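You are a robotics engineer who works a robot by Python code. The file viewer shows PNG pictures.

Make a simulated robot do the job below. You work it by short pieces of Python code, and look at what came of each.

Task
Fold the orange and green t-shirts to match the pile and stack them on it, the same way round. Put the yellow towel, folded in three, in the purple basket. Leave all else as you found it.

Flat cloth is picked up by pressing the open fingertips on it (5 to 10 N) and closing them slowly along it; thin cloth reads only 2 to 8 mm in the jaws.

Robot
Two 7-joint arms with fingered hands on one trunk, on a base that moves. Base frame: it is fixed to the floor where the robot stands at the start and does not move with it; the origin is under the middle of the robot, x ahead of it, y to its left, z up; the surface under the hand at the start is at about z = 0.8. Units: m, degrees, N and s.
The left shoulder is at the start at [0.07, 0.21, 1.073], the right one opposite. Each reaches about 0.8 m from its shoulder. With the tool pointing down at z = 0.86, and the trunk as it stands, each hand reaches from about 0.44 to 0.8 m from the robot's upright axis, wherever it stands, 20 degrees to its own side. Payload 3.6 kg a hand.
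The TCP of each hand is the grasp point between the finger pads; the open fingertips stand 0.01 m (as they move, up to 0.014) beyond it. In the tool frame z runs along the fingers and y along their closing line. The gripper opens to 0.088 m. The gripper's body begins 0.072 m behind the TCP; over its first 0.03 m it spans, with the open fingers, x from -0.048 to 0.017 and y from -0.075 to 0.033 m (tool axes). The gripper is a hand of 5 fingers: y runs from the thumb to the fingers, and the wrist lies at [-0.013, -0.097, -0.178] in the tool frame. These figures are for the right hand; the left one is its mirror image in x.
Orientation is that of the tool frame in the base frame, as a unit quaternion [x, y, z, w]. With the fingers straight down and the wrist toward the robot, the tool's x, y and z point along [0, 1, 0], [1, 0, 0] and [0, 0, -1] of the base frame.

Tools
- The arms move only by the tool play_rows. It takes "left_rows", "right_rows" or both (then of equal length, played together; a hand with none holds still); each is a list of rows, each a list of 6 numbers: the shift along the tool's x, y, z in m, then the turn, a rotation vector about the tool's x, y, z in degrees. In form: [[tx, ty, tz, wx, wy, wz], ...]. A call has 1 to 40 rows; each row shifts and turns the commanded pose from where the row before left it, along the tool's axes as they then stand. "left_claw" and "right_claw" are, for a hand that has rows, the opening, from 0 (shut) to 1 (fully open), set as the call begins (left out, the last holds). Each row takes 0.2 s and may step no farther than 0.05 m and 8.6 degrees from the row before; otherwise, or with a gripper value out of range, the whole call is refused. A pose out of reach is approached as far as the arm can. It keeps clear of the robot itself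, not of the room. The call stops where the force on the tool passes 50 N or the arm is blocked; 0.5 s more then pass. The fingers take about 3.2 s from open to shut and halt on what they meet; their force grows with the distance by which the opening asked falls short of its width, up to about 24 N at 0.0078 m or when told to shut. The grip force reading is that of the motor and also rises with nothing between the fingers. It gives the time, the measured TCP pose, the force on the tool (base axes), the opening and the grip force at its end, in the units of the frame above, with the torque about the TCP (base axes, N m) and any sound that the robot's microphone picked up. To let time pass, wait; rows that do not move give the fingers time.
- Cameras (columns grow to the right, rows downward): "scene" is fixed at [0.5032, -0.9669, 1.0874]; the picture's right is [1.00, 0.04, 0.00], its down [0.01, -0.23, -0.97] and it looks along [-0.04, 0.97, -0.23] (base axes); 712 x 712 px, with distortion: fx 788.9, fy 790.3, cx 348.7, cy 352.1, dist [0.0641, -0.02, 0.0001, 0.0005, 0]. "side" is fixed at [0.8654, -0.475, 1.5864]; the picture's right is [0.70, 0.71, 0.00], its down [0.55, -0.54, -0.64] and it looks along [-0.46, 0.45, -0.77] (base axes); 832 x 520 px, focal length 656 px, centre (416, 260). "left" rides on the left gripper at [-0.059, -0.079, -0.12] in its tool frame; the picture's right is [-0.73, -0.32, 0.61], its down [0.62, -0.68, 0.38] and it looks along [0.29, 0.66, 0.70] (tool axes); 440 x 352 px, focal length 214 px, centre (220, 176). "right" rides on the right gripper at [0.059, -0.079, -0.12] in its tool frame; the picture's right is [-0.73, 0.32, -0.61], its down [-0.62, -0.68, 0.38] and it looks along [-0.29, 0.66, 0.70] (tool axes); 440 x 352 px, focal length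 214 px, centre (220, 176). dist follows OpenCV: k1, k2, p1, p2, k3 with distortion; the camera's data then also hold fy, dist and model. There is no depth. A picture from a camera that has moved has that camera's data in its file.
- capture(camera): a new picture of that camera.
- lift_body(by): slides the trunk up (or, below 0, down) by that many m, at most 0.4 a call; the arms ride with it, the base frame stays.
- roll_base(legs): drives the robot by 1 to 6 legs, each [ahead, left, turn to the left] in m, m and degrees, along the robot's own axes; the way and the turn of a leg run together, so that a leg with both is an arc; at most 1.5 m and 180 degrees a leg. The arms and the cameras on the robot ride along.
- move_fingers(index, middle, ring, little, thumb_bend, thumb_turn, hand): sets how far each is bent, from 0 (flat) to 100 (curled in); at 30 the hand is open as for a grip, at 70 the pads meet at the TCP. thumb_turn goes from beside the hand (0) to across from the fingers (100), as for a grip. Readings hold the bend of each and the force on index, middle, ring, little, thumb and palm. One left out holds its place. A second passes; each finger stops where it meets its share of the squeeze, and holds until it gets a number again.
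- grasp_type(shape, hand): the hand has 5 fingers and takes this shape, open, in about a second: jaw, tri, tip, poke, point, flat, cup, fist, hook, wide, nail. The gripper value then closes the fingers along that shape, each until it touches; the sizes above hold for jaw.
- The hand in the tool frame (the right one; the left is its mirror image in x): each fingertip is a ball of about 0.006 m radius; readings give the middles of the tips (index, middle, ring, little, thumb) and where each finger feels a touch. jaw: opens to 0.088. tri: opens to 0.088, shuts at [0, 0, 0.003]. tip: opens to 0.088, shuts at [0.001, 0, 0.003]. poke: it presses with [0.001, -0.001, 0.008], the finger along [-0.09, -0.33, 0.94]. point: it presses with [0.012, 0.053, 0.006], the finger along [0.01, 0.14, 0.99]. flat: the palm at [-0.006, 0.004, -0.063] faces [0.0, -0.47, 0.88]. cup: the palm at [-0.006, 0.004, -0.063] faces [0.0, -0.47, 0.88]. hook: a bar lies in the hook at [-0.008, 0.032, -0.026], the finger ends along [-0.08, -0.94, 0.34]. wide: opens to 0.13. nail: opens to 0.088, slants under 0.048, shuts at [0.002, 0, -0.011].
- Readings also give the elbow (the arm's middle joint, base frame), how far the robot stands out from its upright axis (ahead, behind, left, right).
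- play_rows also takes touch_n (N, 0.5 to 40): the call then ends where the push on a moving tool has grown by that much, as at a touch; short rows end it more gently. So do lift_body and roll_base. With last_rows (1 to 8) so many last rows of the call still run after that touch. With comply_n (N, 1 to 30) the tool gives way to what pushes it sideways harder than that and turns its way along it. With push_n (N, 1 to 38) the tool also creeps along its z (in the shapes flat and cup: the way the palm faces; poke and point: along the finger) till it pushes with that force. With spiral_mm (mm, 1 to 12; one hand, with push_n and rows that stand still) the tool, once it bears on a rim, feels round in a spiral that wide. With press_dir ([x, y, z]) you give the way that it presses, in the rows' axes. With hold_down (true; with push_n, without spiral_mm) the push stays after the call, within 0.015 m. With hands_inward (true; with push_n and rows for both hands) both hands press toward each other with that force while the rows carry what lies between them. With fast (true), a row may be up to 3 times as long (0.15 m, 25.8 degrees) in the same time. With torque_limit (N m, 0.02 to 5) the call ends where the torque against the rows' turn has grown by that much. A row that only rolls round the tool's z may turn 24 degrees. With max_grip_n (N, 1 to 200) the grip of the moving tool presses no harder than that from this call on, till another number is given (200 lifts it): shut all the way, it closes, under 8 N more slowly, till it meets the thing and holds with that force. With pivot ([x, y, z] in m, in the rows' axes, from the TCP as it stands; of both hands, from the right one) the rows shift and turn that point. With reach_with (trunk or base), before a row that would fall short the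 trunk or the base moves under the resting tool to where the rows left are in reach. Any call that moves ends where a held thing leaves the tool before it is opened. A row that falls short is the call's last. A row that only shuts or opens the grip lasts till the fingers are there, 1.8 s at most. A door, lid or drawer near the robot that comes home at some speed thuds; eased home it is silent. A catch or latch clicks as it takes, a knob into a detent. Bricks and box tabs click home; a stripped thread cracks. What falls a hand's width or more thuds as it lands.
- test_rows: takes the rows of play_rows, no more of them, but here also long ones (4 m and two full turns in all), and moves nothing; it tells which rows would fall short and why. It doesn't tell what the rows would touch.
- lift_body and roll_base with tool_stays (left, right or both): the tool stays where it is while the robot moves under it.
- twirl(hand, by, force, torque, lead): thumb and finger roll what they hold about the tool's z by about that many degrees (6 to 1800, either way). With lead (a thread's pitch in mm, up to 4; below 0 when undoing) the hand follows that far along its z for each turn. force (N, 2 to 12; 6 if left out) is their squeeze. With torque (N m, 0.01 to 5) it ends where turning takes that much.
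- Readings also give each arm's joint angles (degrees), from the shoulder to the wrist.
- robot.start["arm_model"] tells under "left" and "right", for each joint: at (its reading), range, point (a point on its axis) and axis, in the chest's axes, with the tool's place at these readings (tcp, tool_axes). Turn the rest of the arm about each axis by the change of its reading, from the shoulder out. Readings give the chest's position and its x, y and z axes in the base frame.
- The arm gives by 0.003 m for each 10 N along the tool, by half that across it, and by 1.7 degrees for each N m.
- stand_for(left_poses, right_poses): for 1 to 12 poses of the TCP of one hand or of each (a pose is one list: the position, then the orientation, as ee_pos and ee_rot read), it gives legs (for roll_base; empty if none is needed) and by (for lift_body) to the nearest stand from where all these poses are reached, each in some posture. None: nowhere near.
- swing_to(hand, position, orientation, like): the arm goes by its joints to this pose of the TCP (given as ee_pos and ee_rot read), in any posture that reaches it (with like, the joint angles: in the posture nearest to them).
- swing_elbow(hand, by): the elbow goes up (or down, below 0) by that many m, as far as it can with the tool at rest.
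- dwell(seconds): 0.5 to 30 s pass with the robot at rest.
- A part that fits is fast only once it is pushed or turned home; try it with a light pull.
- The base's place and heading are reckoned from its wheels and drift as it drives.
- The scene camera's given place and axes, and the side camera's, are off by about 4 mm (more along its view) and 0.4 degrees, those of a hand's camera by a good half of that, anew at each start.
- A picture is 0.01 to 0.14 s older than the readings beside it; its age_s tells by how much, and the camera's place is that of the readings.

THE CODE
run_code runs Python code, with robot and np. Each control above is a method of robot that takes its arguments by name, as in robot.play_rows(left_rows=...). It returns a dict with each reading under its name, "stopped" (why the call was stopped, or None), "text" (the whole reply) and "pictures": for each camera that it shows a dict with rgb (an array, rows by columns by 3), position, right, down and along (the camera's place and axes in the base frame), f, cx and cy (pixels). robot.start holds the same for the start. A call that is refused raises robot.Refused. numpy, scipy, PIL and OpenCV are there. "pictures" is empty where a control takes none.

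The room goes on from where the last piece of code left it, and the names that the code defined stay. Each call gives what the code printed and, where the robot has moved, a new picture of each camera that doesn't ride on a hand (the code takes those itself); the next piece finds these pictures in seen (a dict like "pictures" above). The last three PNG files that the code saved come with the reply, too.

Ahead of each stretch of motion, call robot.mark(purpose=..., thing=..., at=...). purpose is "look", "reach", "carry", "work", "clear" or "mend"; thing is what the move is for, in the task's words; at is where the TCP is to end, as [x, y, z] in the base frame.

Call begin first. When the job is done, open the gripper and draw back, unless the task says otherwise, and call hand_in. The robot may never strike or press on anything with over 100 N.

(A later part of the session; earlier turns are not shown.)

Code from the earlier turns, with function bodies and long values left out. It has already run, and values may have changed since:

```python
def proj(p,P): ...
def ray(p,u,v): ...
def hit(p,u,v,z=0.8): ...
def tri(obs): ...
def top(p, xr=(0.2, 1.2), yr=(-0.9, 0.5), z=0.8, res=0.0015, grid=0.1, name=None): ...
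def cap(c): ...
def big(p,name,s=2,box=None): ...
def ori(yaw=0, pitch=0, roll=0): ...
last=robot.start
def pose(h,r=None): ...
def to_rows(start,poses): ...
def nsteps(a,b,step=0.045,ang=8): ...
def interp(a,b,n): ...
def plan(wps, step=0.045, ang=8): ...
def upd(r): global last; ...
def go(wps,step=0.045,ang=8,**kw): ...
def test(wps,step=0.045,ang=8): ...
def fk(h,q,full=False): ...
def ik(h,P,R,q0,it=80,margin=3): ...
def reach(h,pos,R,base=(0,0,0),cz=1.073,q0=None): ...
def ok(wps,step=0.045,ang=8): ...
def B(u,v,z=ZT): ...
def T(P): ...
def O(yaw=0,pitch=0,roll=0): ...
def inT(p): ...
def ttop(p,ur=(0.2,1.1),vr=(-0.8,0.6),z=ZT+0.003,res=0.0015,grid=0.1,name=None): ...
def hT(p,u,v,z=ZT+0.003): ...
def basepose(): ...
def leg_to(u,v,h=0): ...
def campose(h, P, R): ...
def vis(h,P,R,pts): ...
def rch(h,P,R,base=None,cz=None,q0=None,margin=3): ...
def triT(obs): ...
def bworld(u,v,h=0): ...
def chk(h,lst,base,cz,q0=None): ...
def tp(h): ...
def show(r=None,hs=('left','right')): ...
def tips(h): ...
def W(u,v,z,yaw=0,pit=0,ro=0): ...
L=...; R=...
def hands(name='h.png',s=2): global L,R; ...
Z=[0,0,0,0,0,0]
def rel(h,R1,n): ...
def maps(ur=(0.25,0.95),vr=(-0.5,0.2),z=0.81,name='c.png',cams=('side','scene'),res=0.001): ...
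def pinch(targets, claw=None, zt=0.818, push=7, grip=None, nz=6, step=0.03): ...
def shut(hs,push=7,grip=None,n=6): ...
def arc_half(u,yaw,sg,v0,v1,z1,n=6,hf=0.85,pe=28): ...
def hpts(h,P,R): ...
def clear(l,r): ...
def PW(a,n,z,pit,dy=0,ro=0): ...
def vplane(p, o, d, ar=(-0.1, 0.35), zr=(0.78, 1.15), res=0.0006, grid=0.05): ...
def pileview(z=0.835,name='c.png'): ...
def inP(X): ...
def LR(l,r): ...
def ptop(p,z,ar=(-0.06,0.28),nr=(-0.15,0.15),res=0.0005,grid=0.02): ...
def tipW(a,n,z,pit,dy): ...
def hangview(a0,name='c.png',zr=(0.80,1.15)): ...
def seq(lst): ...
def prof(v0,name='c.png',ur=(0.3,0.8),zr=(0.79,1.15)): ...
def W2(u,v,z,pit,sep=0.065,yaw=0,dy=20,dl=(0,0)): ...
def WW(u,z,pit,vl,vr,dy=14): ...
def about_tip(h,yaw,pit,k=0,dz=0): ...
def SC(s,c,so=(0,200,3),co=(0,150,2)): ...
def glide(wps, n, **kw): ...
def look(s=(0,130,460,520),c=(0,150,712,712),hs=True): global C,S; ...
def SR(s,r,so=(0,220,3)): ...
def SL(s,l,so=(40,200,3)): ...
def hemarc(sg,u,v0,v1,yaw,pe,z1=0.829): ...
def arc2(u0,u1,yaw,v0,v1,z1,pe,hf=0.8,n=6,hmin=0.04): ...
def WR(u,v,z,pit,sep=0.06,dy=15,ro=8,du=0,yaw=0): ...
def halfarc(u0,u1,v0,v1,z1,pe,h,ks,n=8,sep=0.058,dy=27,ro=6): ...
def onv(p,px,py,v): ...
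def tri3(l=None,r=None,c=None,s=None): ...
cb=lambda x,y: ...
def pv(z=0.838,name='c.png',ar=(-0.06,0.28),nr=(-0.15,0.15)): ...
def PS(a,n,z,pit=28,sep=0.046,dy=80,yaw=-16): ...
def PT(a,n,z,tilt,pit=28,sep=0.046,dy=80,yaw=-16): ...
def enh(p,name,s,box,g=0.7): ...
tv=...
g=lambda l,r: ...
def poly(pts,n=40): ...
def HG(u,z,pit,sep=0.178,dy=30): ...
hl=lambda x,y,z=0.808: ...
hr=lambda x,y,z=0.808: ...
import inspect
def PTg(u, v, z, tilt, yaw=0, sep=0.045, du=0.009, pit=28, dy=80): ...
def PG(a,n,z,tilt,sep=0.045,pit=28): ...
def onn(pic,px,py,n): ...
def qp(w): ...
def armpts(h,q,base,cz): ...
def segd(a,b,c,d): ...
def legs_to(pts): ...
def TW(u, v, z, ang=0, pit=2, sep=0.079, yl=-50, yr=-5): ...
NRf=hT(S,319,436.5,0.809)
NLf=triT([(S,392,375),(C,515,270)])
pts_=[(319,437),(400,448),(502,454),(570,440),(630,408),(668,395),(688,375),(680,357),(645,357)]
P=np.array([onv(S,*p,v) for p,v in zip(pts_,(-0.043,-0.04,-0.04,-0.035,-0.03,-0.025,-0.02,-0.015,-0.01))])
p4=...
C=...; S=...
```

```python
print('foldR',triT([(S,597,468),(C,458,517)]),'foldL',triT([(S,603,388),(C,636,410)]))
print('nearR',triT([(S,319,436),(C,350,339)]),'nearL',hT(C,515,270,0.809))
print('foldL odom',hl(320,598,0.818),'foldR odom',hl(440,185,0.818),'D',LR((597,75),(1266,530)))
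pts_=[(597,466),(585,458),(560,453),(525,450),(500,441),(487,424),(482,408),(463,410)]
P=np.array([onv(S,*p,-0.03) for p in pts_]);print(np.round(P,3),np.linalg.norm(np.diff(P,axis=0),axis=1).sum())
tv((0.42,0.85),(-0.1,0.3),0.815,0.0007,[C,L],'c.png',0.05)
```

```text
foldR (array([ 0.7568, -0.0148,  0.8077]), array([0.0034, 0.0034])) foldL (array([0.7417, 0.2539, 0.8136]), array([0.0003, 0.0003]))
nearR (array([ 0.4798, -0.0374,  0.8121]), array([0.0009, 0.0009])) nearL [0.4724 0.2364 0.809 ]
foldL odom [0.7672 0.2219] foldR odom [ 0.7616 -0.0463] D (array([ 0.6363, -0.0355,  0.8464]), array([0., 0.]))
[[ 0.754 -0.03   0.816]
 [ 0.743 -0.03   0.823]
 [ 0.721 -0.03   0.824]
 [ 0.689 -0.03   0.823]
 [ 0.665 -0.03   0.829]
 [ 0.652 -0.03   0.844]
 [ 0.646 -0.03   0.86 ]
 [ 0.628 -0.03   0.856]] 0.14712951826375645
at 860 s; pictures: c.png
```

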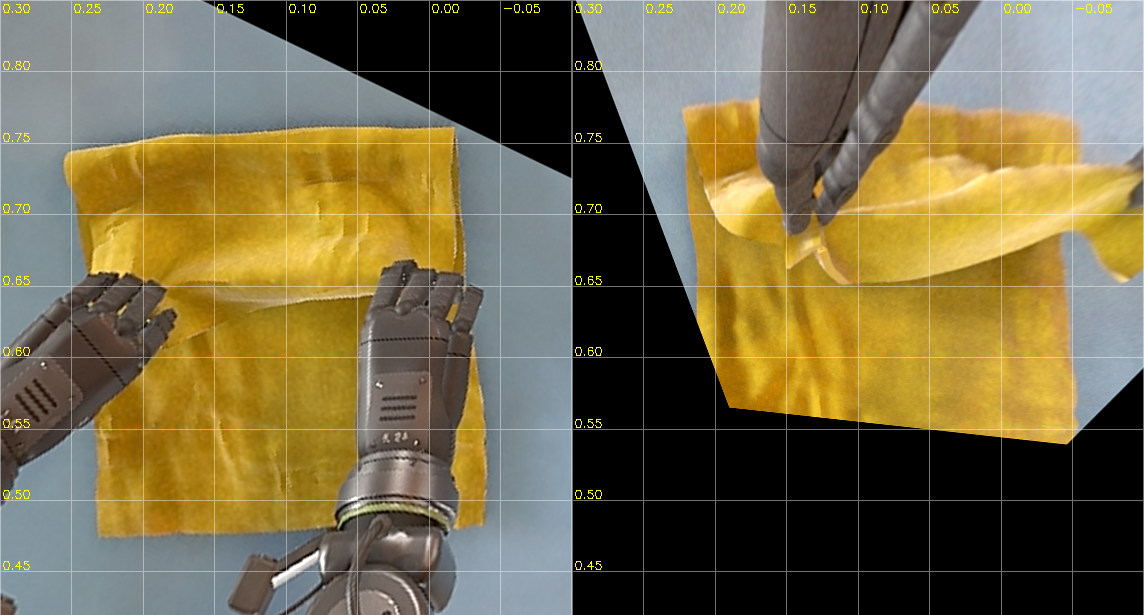

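```python
def TW2(u,z,pit=2,yl=-52,yr=0,v=0.057,sep=0.087):
    return {'left':W(u+0.003,v+sep,z,yl,pit),'right':W(u,v-sep,z,yr,pit)}
robot.mark(purpose='work',thing='yellow towel',at=list(B(0.682,0.057,0.826)))
p5=[TW2(0.70,0.884,4),TW2(0.745,0.896,8),TW2(0.785,0.887,10),TW2(0.76,0.884,8),TW2(0.725,0.872,4),TW2(0.695,0.85,1,-54,-3),TW2(0.683,0.829,1,-56,-6)]
if ok(seq(p5),0.012,4):
    go(seq(p5),step=0.012,ang=4)
    hands();S=cap('scene');C=cap('side')
    enh(S,'a.png',3,(300,280,712,480),0.8)
    tv((0.42,0.85),(-0.1,0.3),0.815,0.0007,[C,L],'c.png',0.05)
```

```text
t 865.8 stopped None base [ 0.094  0.079 -0.35 ] cz 1.2187
  left [0.6865 0.1436 0.8288] F [-0.2 -0.9  0.2] open 0.0 g 19.4 ff [0.0, 0.1, 0.1, 0.0, 0.0, 0.0] q [73, 28, -103, 70, 94, -29, -18]
  right [ 0.6834 -0.0298  0.8291] F [ 0.7 -1.1  0.6] open 0.0 g 19.9 ff [0.0, 0.0, 0.0, 0.0, 0.0, 0.1] q [79, 26, -114, 86, 36, -55, 95]
at 866 s; pictures: scene, side, h.png, a.png, c.png
```

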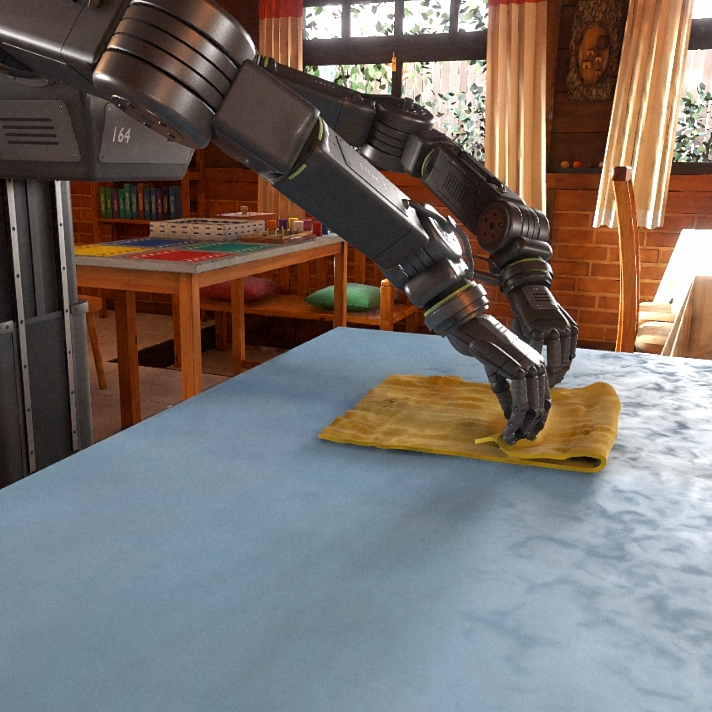

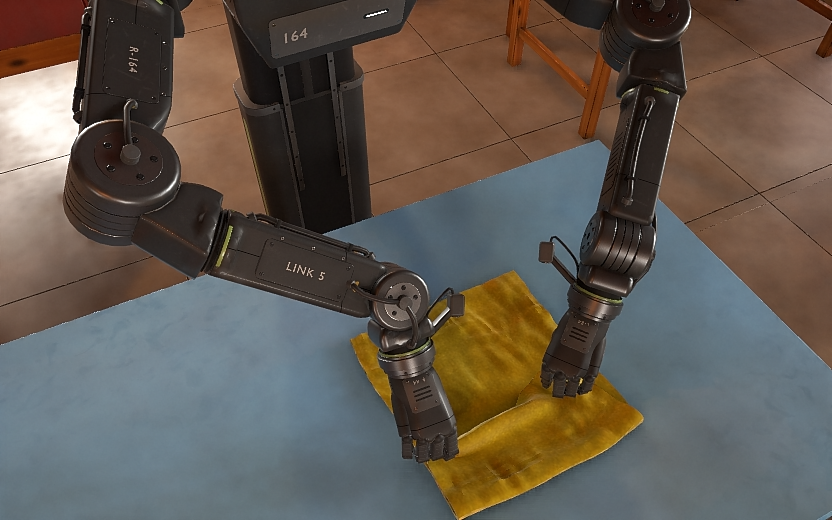

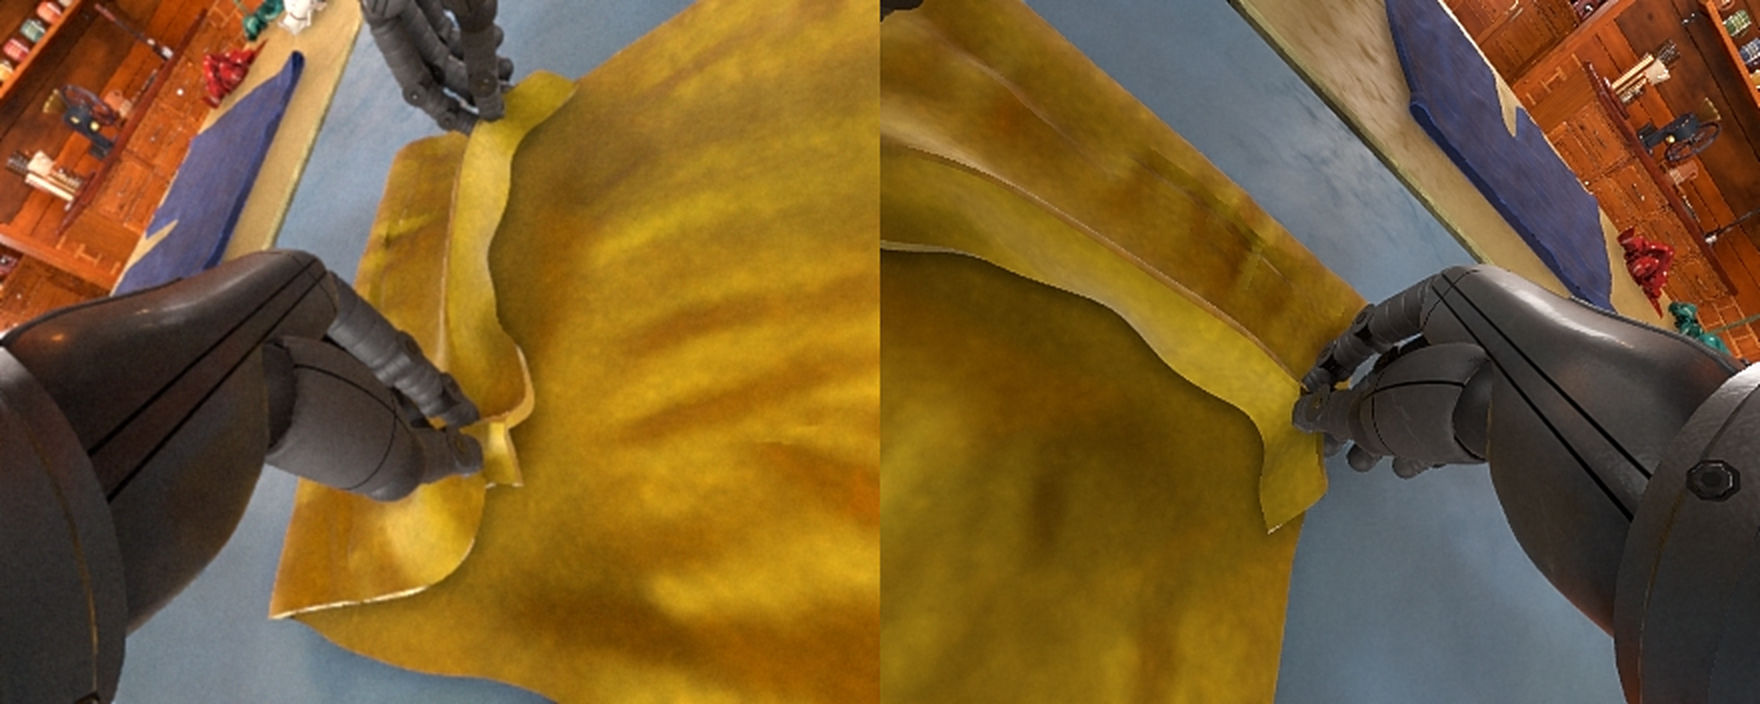

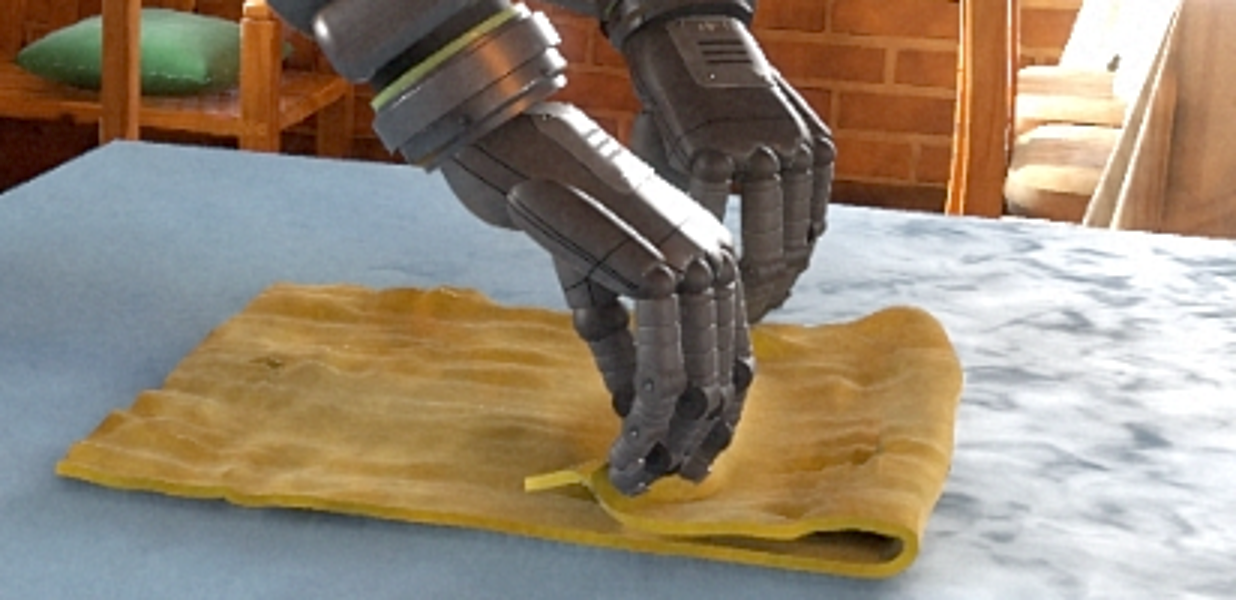

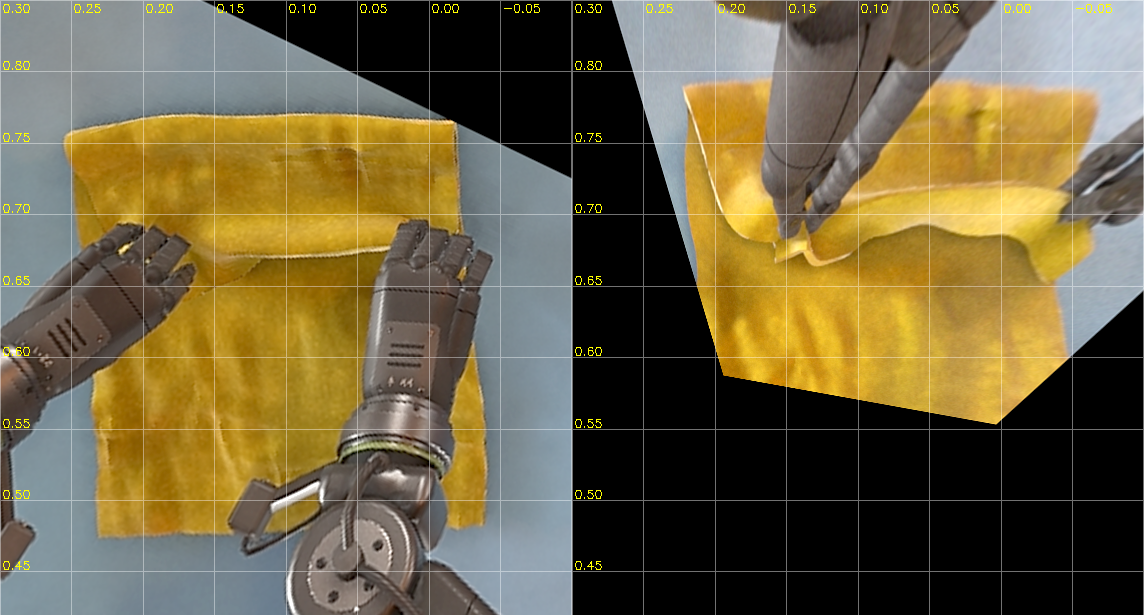

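```python
robot.mark(purpose='clear',thing='yellow towel',at=list(B(0.66,0.057,0.88)))
go(seq([TW2(0.682,0.853,-4,-54,-4)]),step=0.01,ang=3)
hands('a.png')
glide(TW2(0.678,0.856,-5,-54,-4),5,left_claw=0.5,right_claw=0.5)
hands();S=cap('scene');C=cap('side')
tv((0.42,0.85),(-0.1,0.3),0.815,0.0007,[C,L],'c.png',0.05)
```

```text
t 867.2 stopped None base [ 0.094  0.079 -0.35 ] cz 1.2187
  left [0.6849 0.1444 0.8528] F [-1.4  0.4 -0.6] open 0.0 g 20.2 ff [0.0, 0.1, 0.0, 0.0, 0.0, 0.1] q [78, 27, -106, 73, 90, -34, -9]
  right [ 0.6822 -0.0297  0.8524] F [ 0.5 -0.  -0.1] open 0.0 g 19.5 ff [0.1, 0.0, 0.0, 0.0, 0.0, 0.0] q [83, 27, -113, 86, 47, -54, 85]
t 868.5 stopped None base [ 0.094  0.079 -0.35 ] cz 1.2187
  left [0.6809 0.143  0.8561] F [-0.5 -0.2  0.1] open 0.044 g 0.0 ff [0.1, 0.1, 0.0, 0.0, 0.1, 0.1] q [79, 27, -106, 74, 90, -36, -8]
  right [ 0.6781 -0.0305  0.8558] F [ 0.5 -0.3 -0.1] open 0.0433 g 0.1 ff [0.1, 0.0, 0.2, 0.0, 0.0, 0.0] q [83, 27, -113, 87, 49, -55, 84]
at 868 s; pictures: scene, side, a.png, h.png, c.png
```

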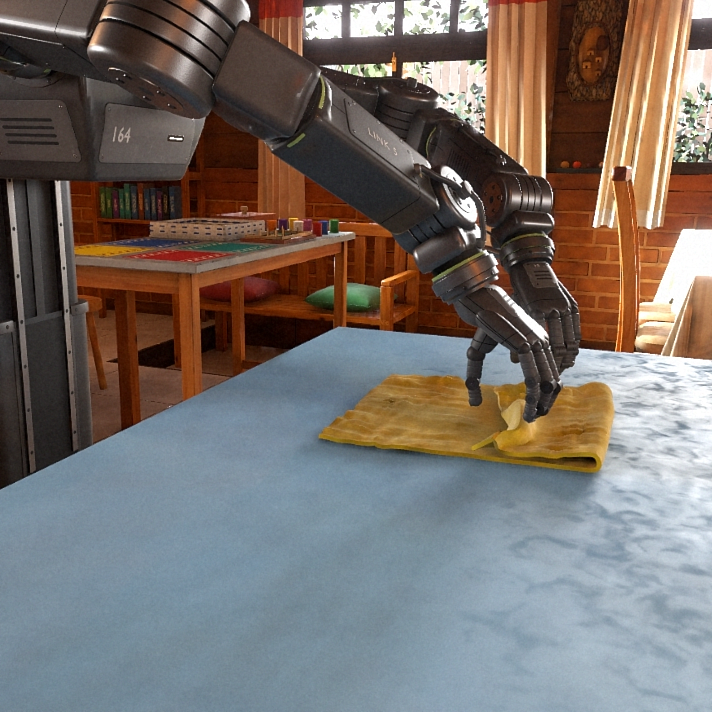

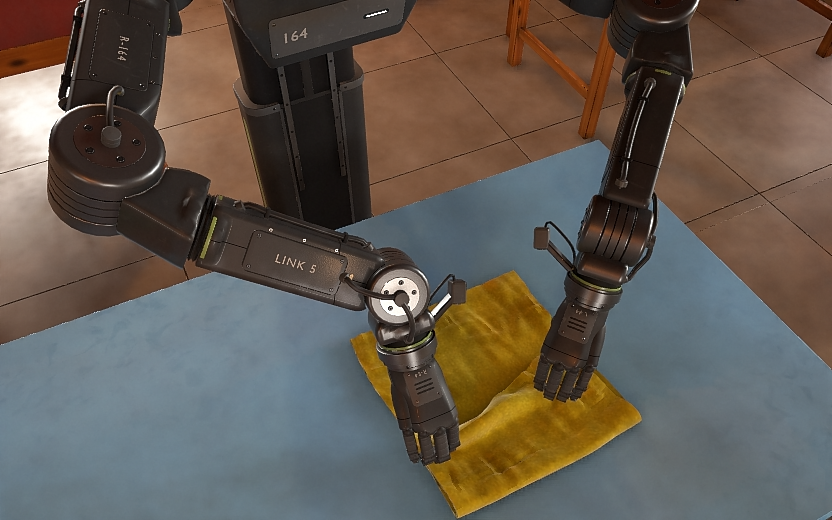

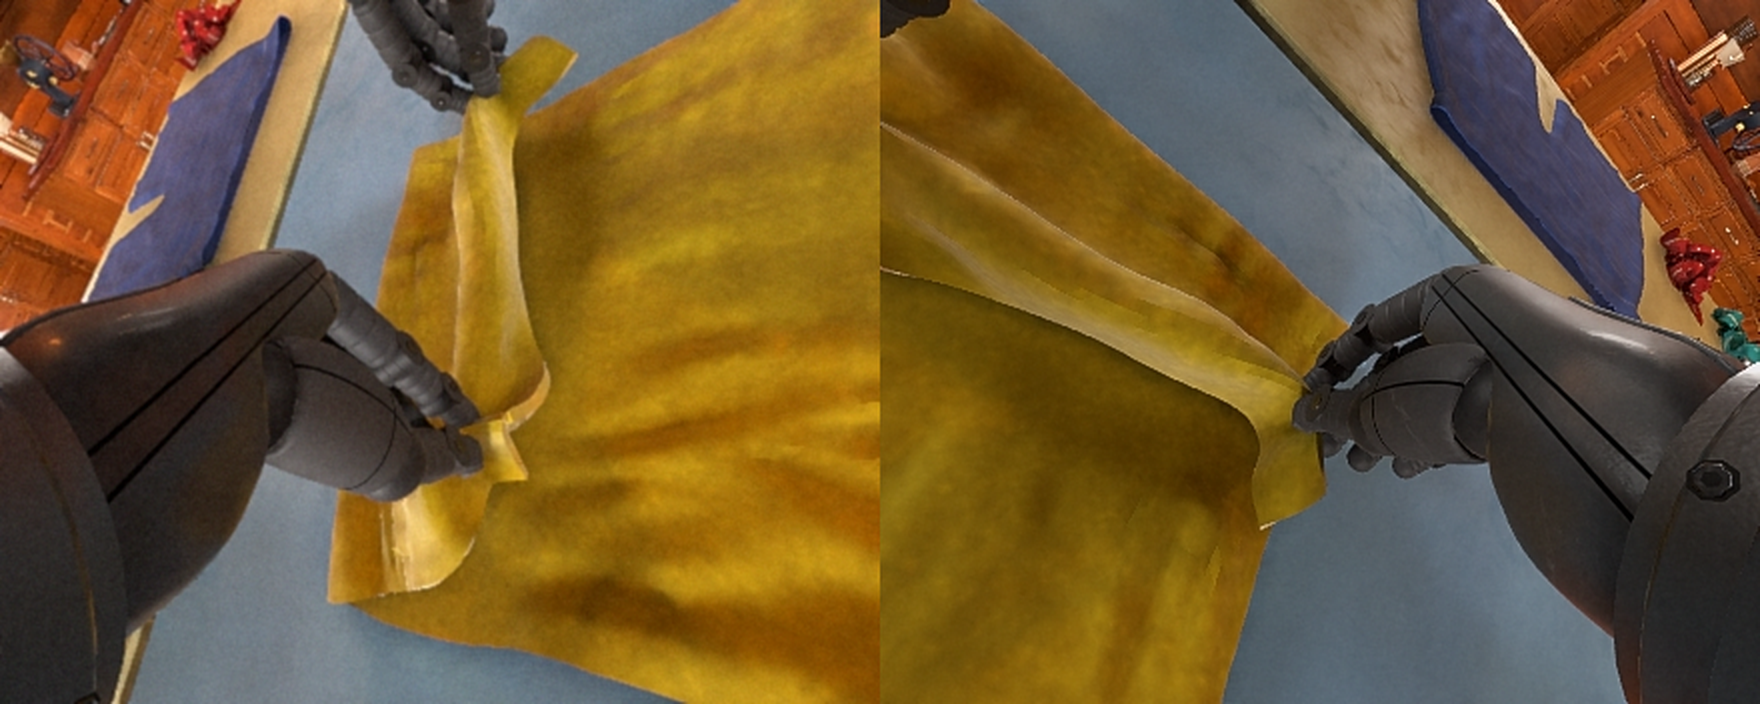

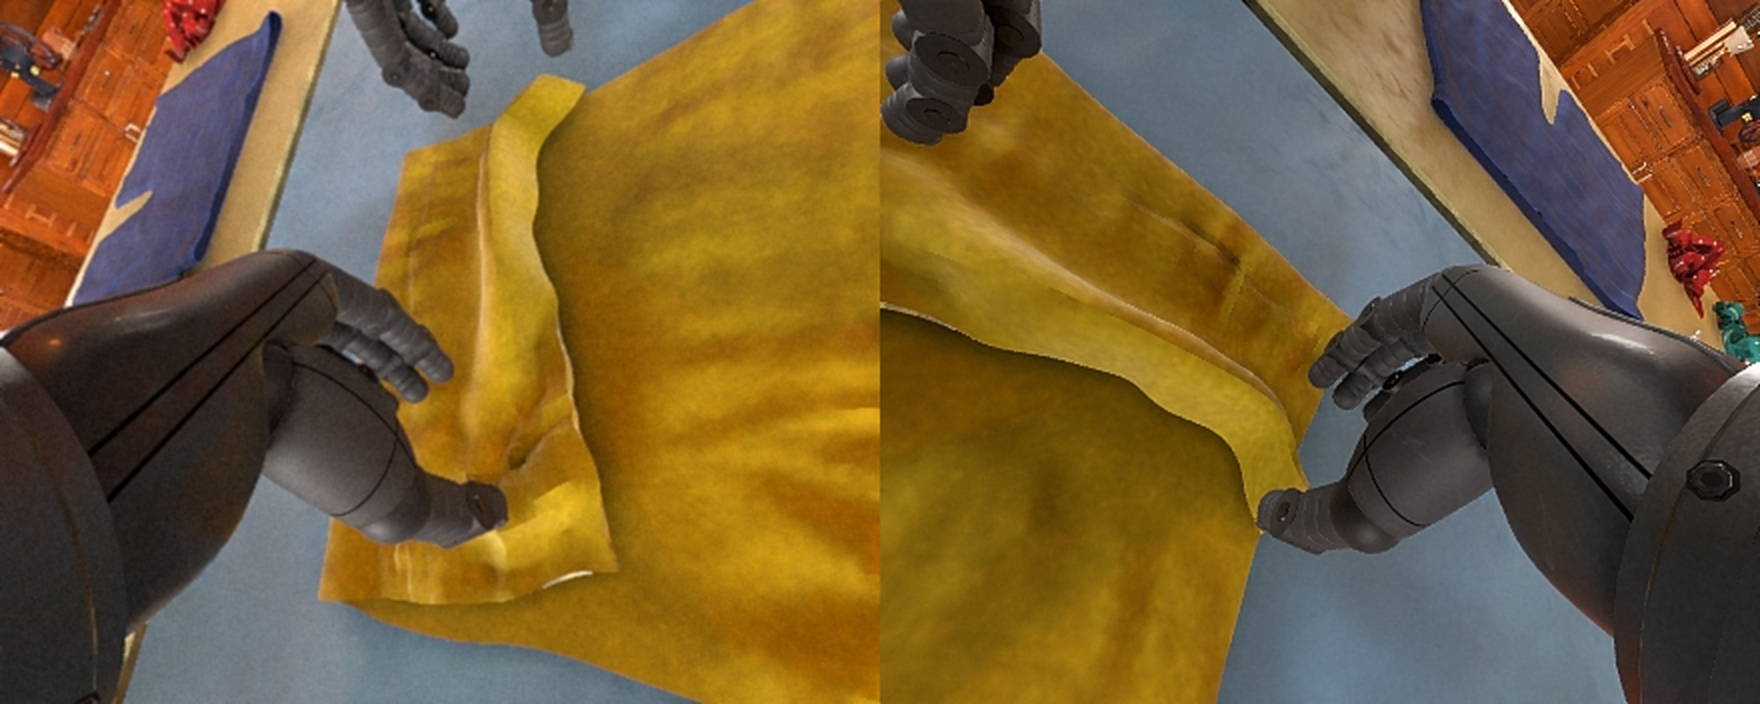

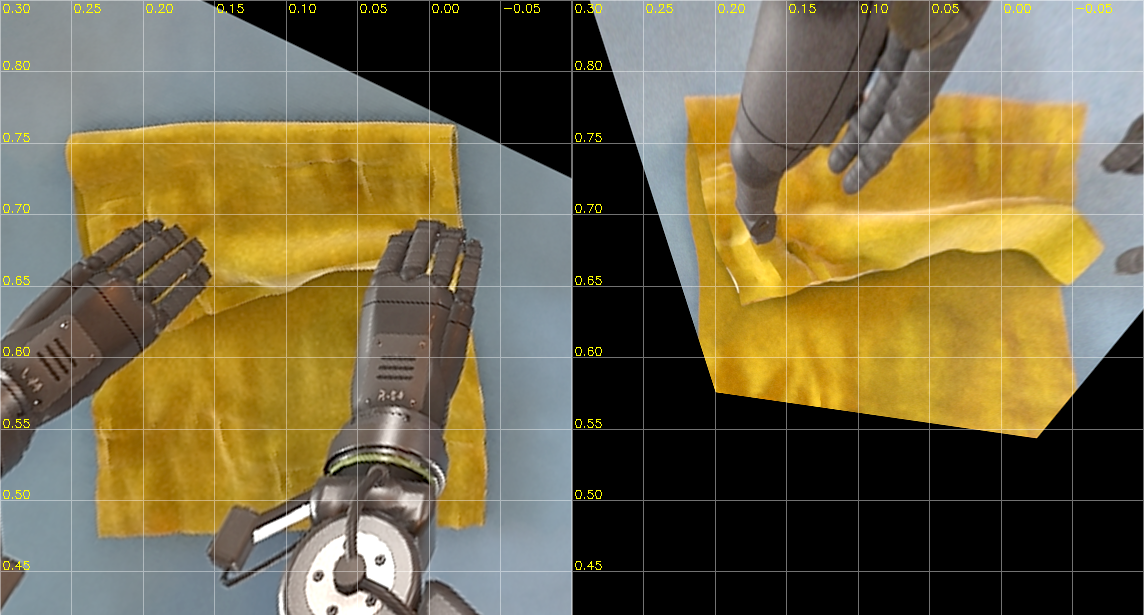

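```python
enh(S,'a.png',7,(450,370,630,485),0.8)
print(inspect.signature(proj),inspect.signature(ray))
def epi(picA,pxs,picB,curveB):
    # match points of A to a polyline in B by least triangulation error
    cb=np.array(curveB,float);cb=np.vstack([cb[i]+np.linspace(0,1,30,endpoint=False)[:,None]*(cb[i+1]-cb[i]) for i in range(len(cb)-1)])
    out=[]
    for p in pxs:
        best=min((triT([(picA,*p),(picB,*q)]) for q in cb),key=lambda r:r[1].sum());out.append(np.r_[best[0],best[1].sum()])
    return np.round(out,4)
h2=lambda P:[(x/2,y/2) for x,y in P];r2=lambda P:[((x-880)/2,y/2) for x,y in P]
print('edge',epi(L,h2([(545,150),(538,195),(535,235),(552,290),(560,330),(572,385)]),R,r2([(880,305),(940,325),(1000,350),(1080,362),(1135,380),(1175,413),(1225,437),(1245,490),(1260,533)])))
print('apex',epi(L,h2([(497,130),(485,190),(487,260),(485,330)]),R,r2([(880,150),(950,215),(1050,275),(1150,322),(1230,365),(1280,400),(1300,450)])))
print('D',LR((585,85),(1261,533)),'A',hl(617,572,0.817))
```

```text
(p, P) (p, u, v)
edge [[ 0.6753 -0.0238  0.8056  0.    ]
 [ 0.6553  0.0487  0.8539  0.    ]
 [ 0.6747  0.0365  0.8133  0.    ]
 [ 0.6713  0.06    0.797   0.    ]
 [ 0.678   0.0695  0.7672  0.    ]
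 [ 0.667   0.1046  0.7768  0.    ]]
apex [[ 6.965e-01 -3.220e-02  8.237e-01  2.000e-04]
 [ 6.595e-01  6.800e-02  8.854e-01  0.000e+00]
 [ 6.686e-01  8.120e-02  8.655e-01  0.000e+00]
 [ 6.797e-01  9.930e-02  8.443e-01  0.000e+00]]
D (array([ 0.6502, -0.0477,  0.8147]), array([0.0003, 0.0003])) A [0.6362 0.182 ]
at 868 s; pictures: a.png
```

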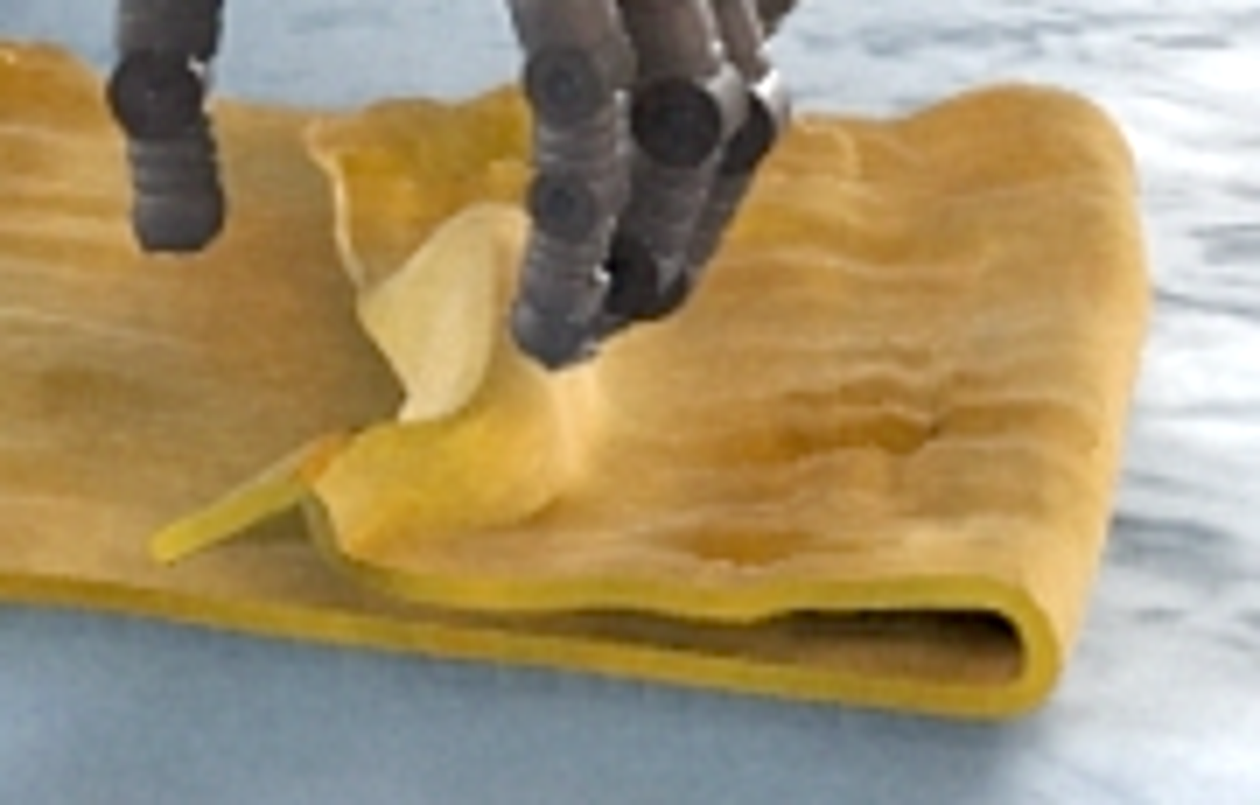

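```python
def TH_(h,u,v,z,yaw,pit):
    # TCP pose that puts the thumb tip's middle at u,v,z
    Rr=O(yaw,pit);t=np.array(last[h+'_fingertips'][4]);return (B(u,v,z)-Rr.apply(t),Rr)
robot.mark(purpose='work',thing='yellow towel',at=list(TH_('right',0.648,0.025,0.818,5,14)[0]))
w={'right':[TH_('right',0.678,0.02,0.858,3,10),TH_('right',0.682,0.025,0.835,5,14),TH_('right',0.682,0.025,0.8185,5,14)],
   'left':[W(0.64,0.16,0.875,-40,-3),W(0.59,0.168,0.885,-25,0),W(0.55,0.172,0.885,-15,2)]}
if ok(w,0.02,6):
    go(w,step=0.02,ang=6)
    print(np.round(tips('right'),4))
    glide({'right':TH_('right',0.648,0.025,0.8185,5,14)},6)
    hands();S=cap('scene');C=cap('side')
    enh(S,'a.png',7,(450,370,630,485),0.8)
    tv((0.42,0.85),(-0.1,0.3),0.813,0.0007,[C,L],'c.png',0.05)
```

```text
t 871.0 stopped None base [ 0.094  0.079 -0.35 ] cz 1.2176
  right [0.7089 0.0286 0.8289] F [-0.4 -1.   0.7] open 0.0433 g 0.0 ff [0.0, 0.0, 0.1, 0.1, 0.0, 0.0] q [75, 20, -114, 81, 17, -51, 100]
  left [0.5495 0.1728 0.8854] F [ 0.6 -0.6  0.1] open 0.0442 g 0.1 ff [0.2, 0.0, 0.0, 0.0, 0.0, 0.0] q [75, 45, -106, 123, 25, -65, 83]
[[ 0.7369  0.035   0.8328]
 [ 0.7375  0.022   0.8325]
 [ 0.7382  0.0087  0.8359]
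 [ 0.7383 -0.0052  0.8459]
 [ 0.6821  0.0258  0.8188]]
t 872.7 stopped None base [ 0.094  0.079 -0.35 ] cz 1.2181
  right [0.675  0.0275 0.8289] F [ 0.3 -1.4  0.3] open 0.0433 g 0.1 ff [0.0, 0.1, 0.1, 0.0, 0.1, 0.0] q [75, 23, -115, 90, 13, -56, 104]
at 873 s; pictures: scene, side, h.png, a.png, c.png
```

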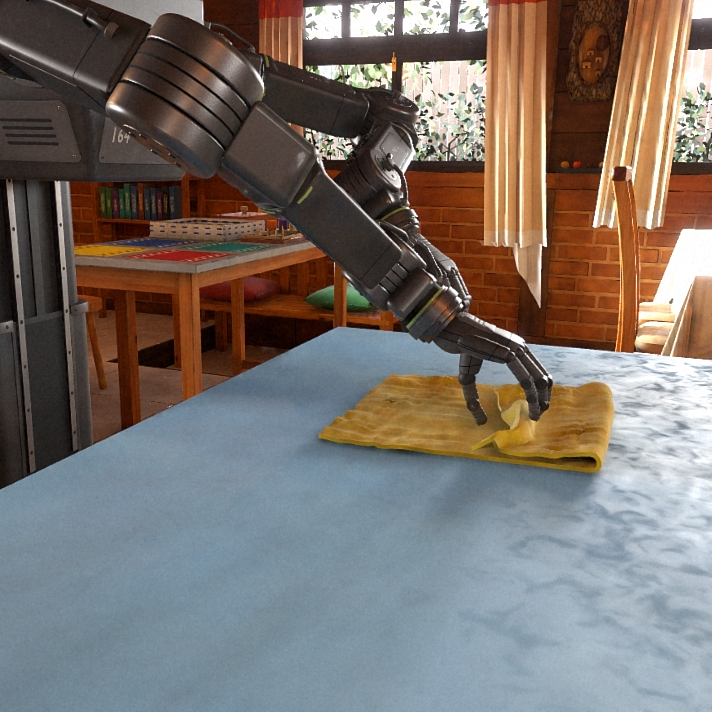

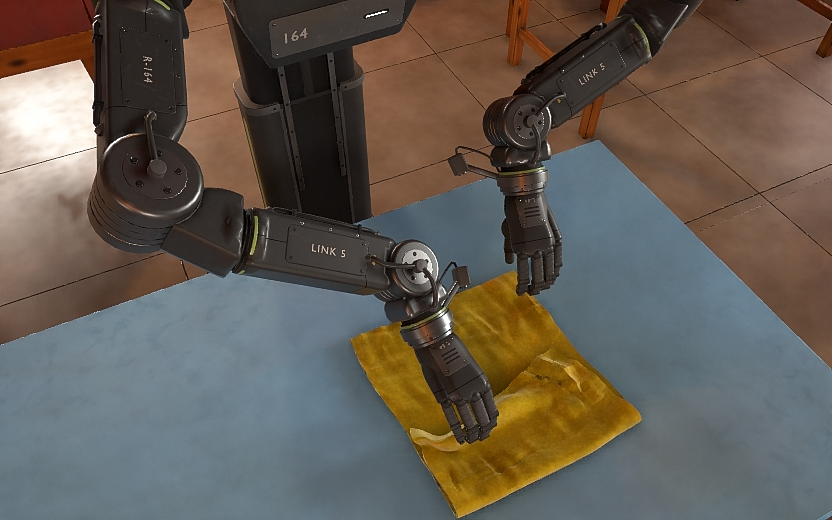

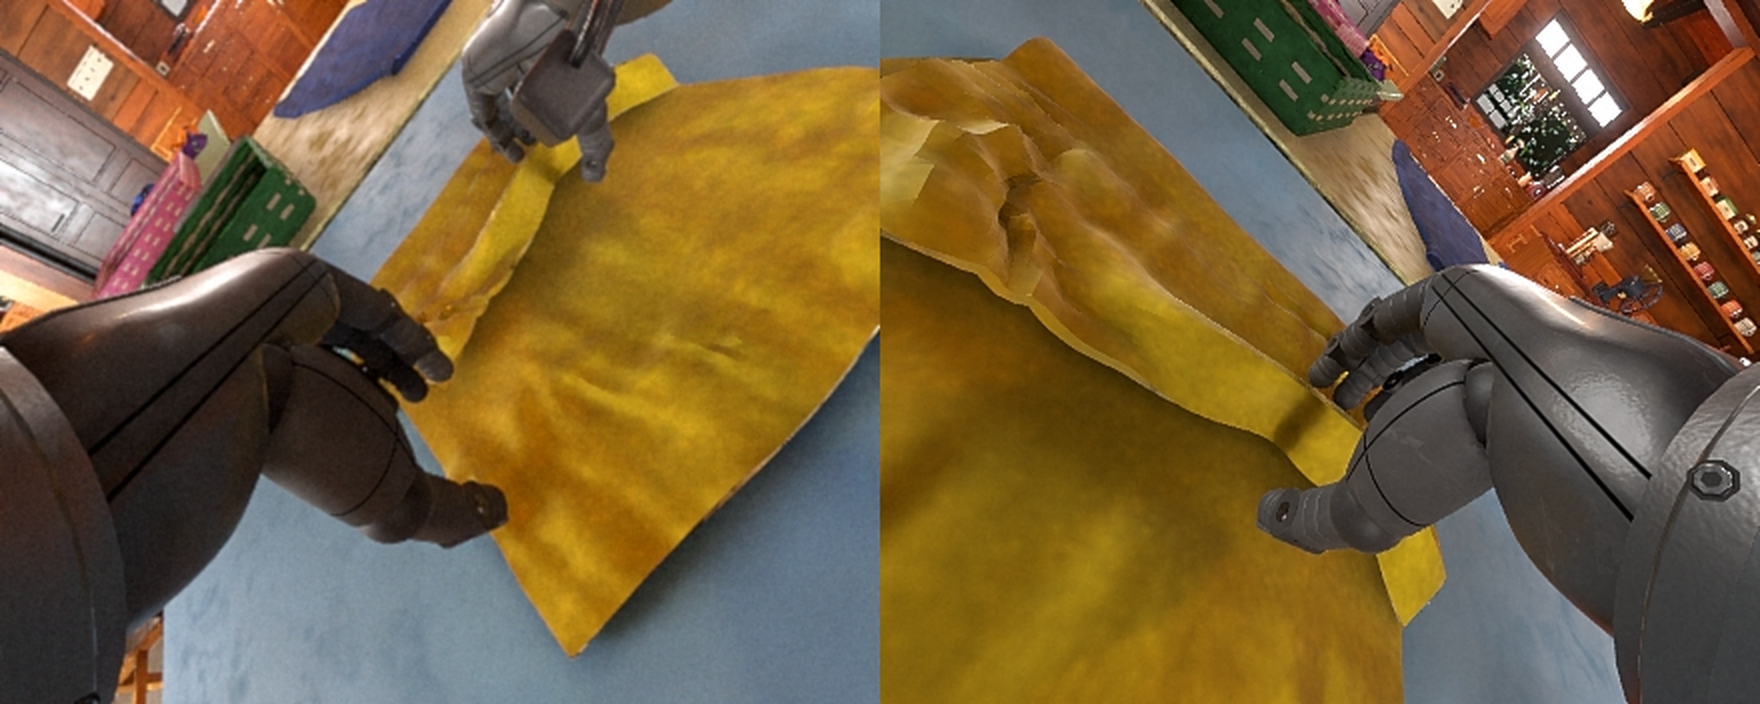

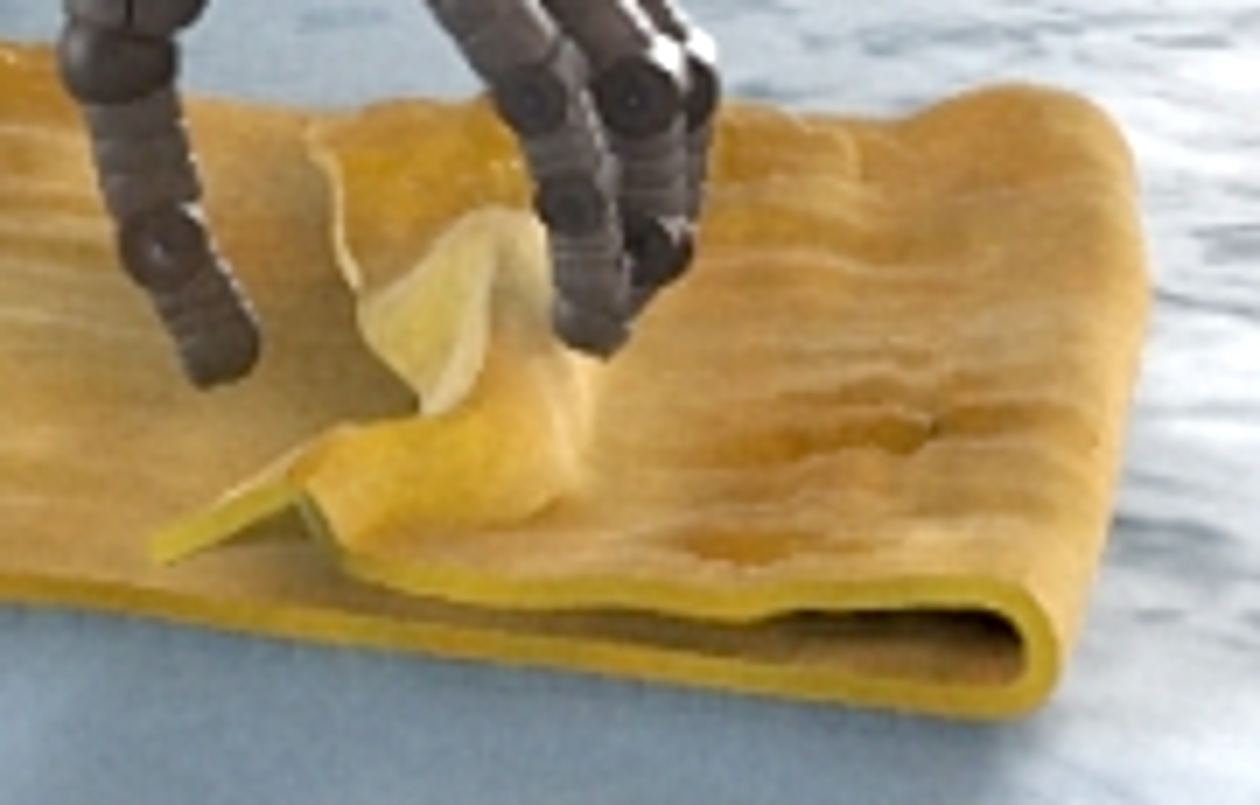

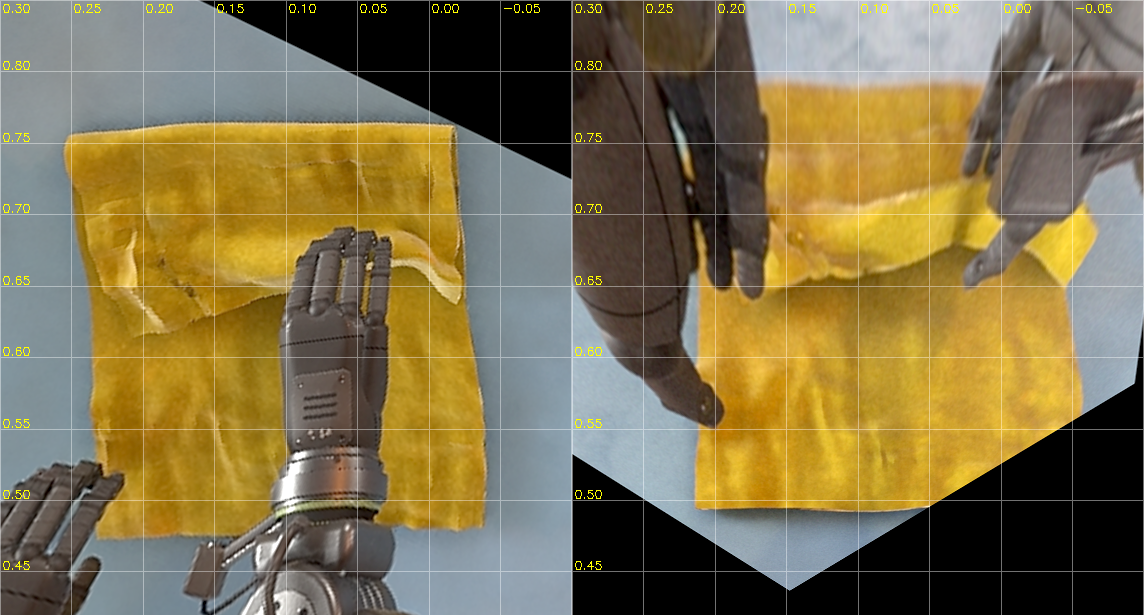

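```python
robot.mark(purpose='mend',thing='yellow towel',at=list(B(0.662,0.025,0.84)))
w1={'right':W(0.686,0.027,0.828,8,6)}
w2={'right':[W(0.68,0.027,0.838,8,0),W(0.66,0.027,0.841,8,-14)]}
if ok({'right':[w1['right']]+w2['right']},0.01,4):
    glide(w1,7,right_claw=0,max_grip_n=14)
    upd(robot.play_rows(right_rows=[Z]*2));show(hs=('right',))
    go(w2,step=0.008,ang=4)
    hands();S=cap('scene');enh(S,'a.png',7,(450,370,630,485),0.8)
```

```text
t 874.6 stopped None base [ 0.094  0.079 -0.35 ] cz 1.2181
  right [0.6854 0.0276 0.828 ] F [ 0.  -0.4  0.3] open 0.0 g 0.0 ff [0.0, 0.0, 0.0, 0.0, 0.0, 0.1] q [78, 21, -116, 84, 28, -48, 92]
t 875.3 stopped None base [ 0.094  0.079 -0.35 ] cz 1.2181
  right [0.6855 0.0275 0.8281] F [-0.1 -0.9  0.6] open 0.0 g 14.0 ff [0.0, 0.0, 0.0, 0.1, 0.0, 0.0] q [78, 21, -116, 84, 28, -48, 92]
t 877.0 stopped None base [ 0.094  0.079 -0.35 ] cz 1.218
  right [0.6609 0.0269 0.8408] F [1.  0.7 0.2] open 0.0 g 14.0 ff [0.0, 0.0, 0.0, 0.0, 0.1, 0.0] q [85, 18, -116, 78, 66, -50, 67]
at 877 s; pictures: scene, side, h.png, a.png
```

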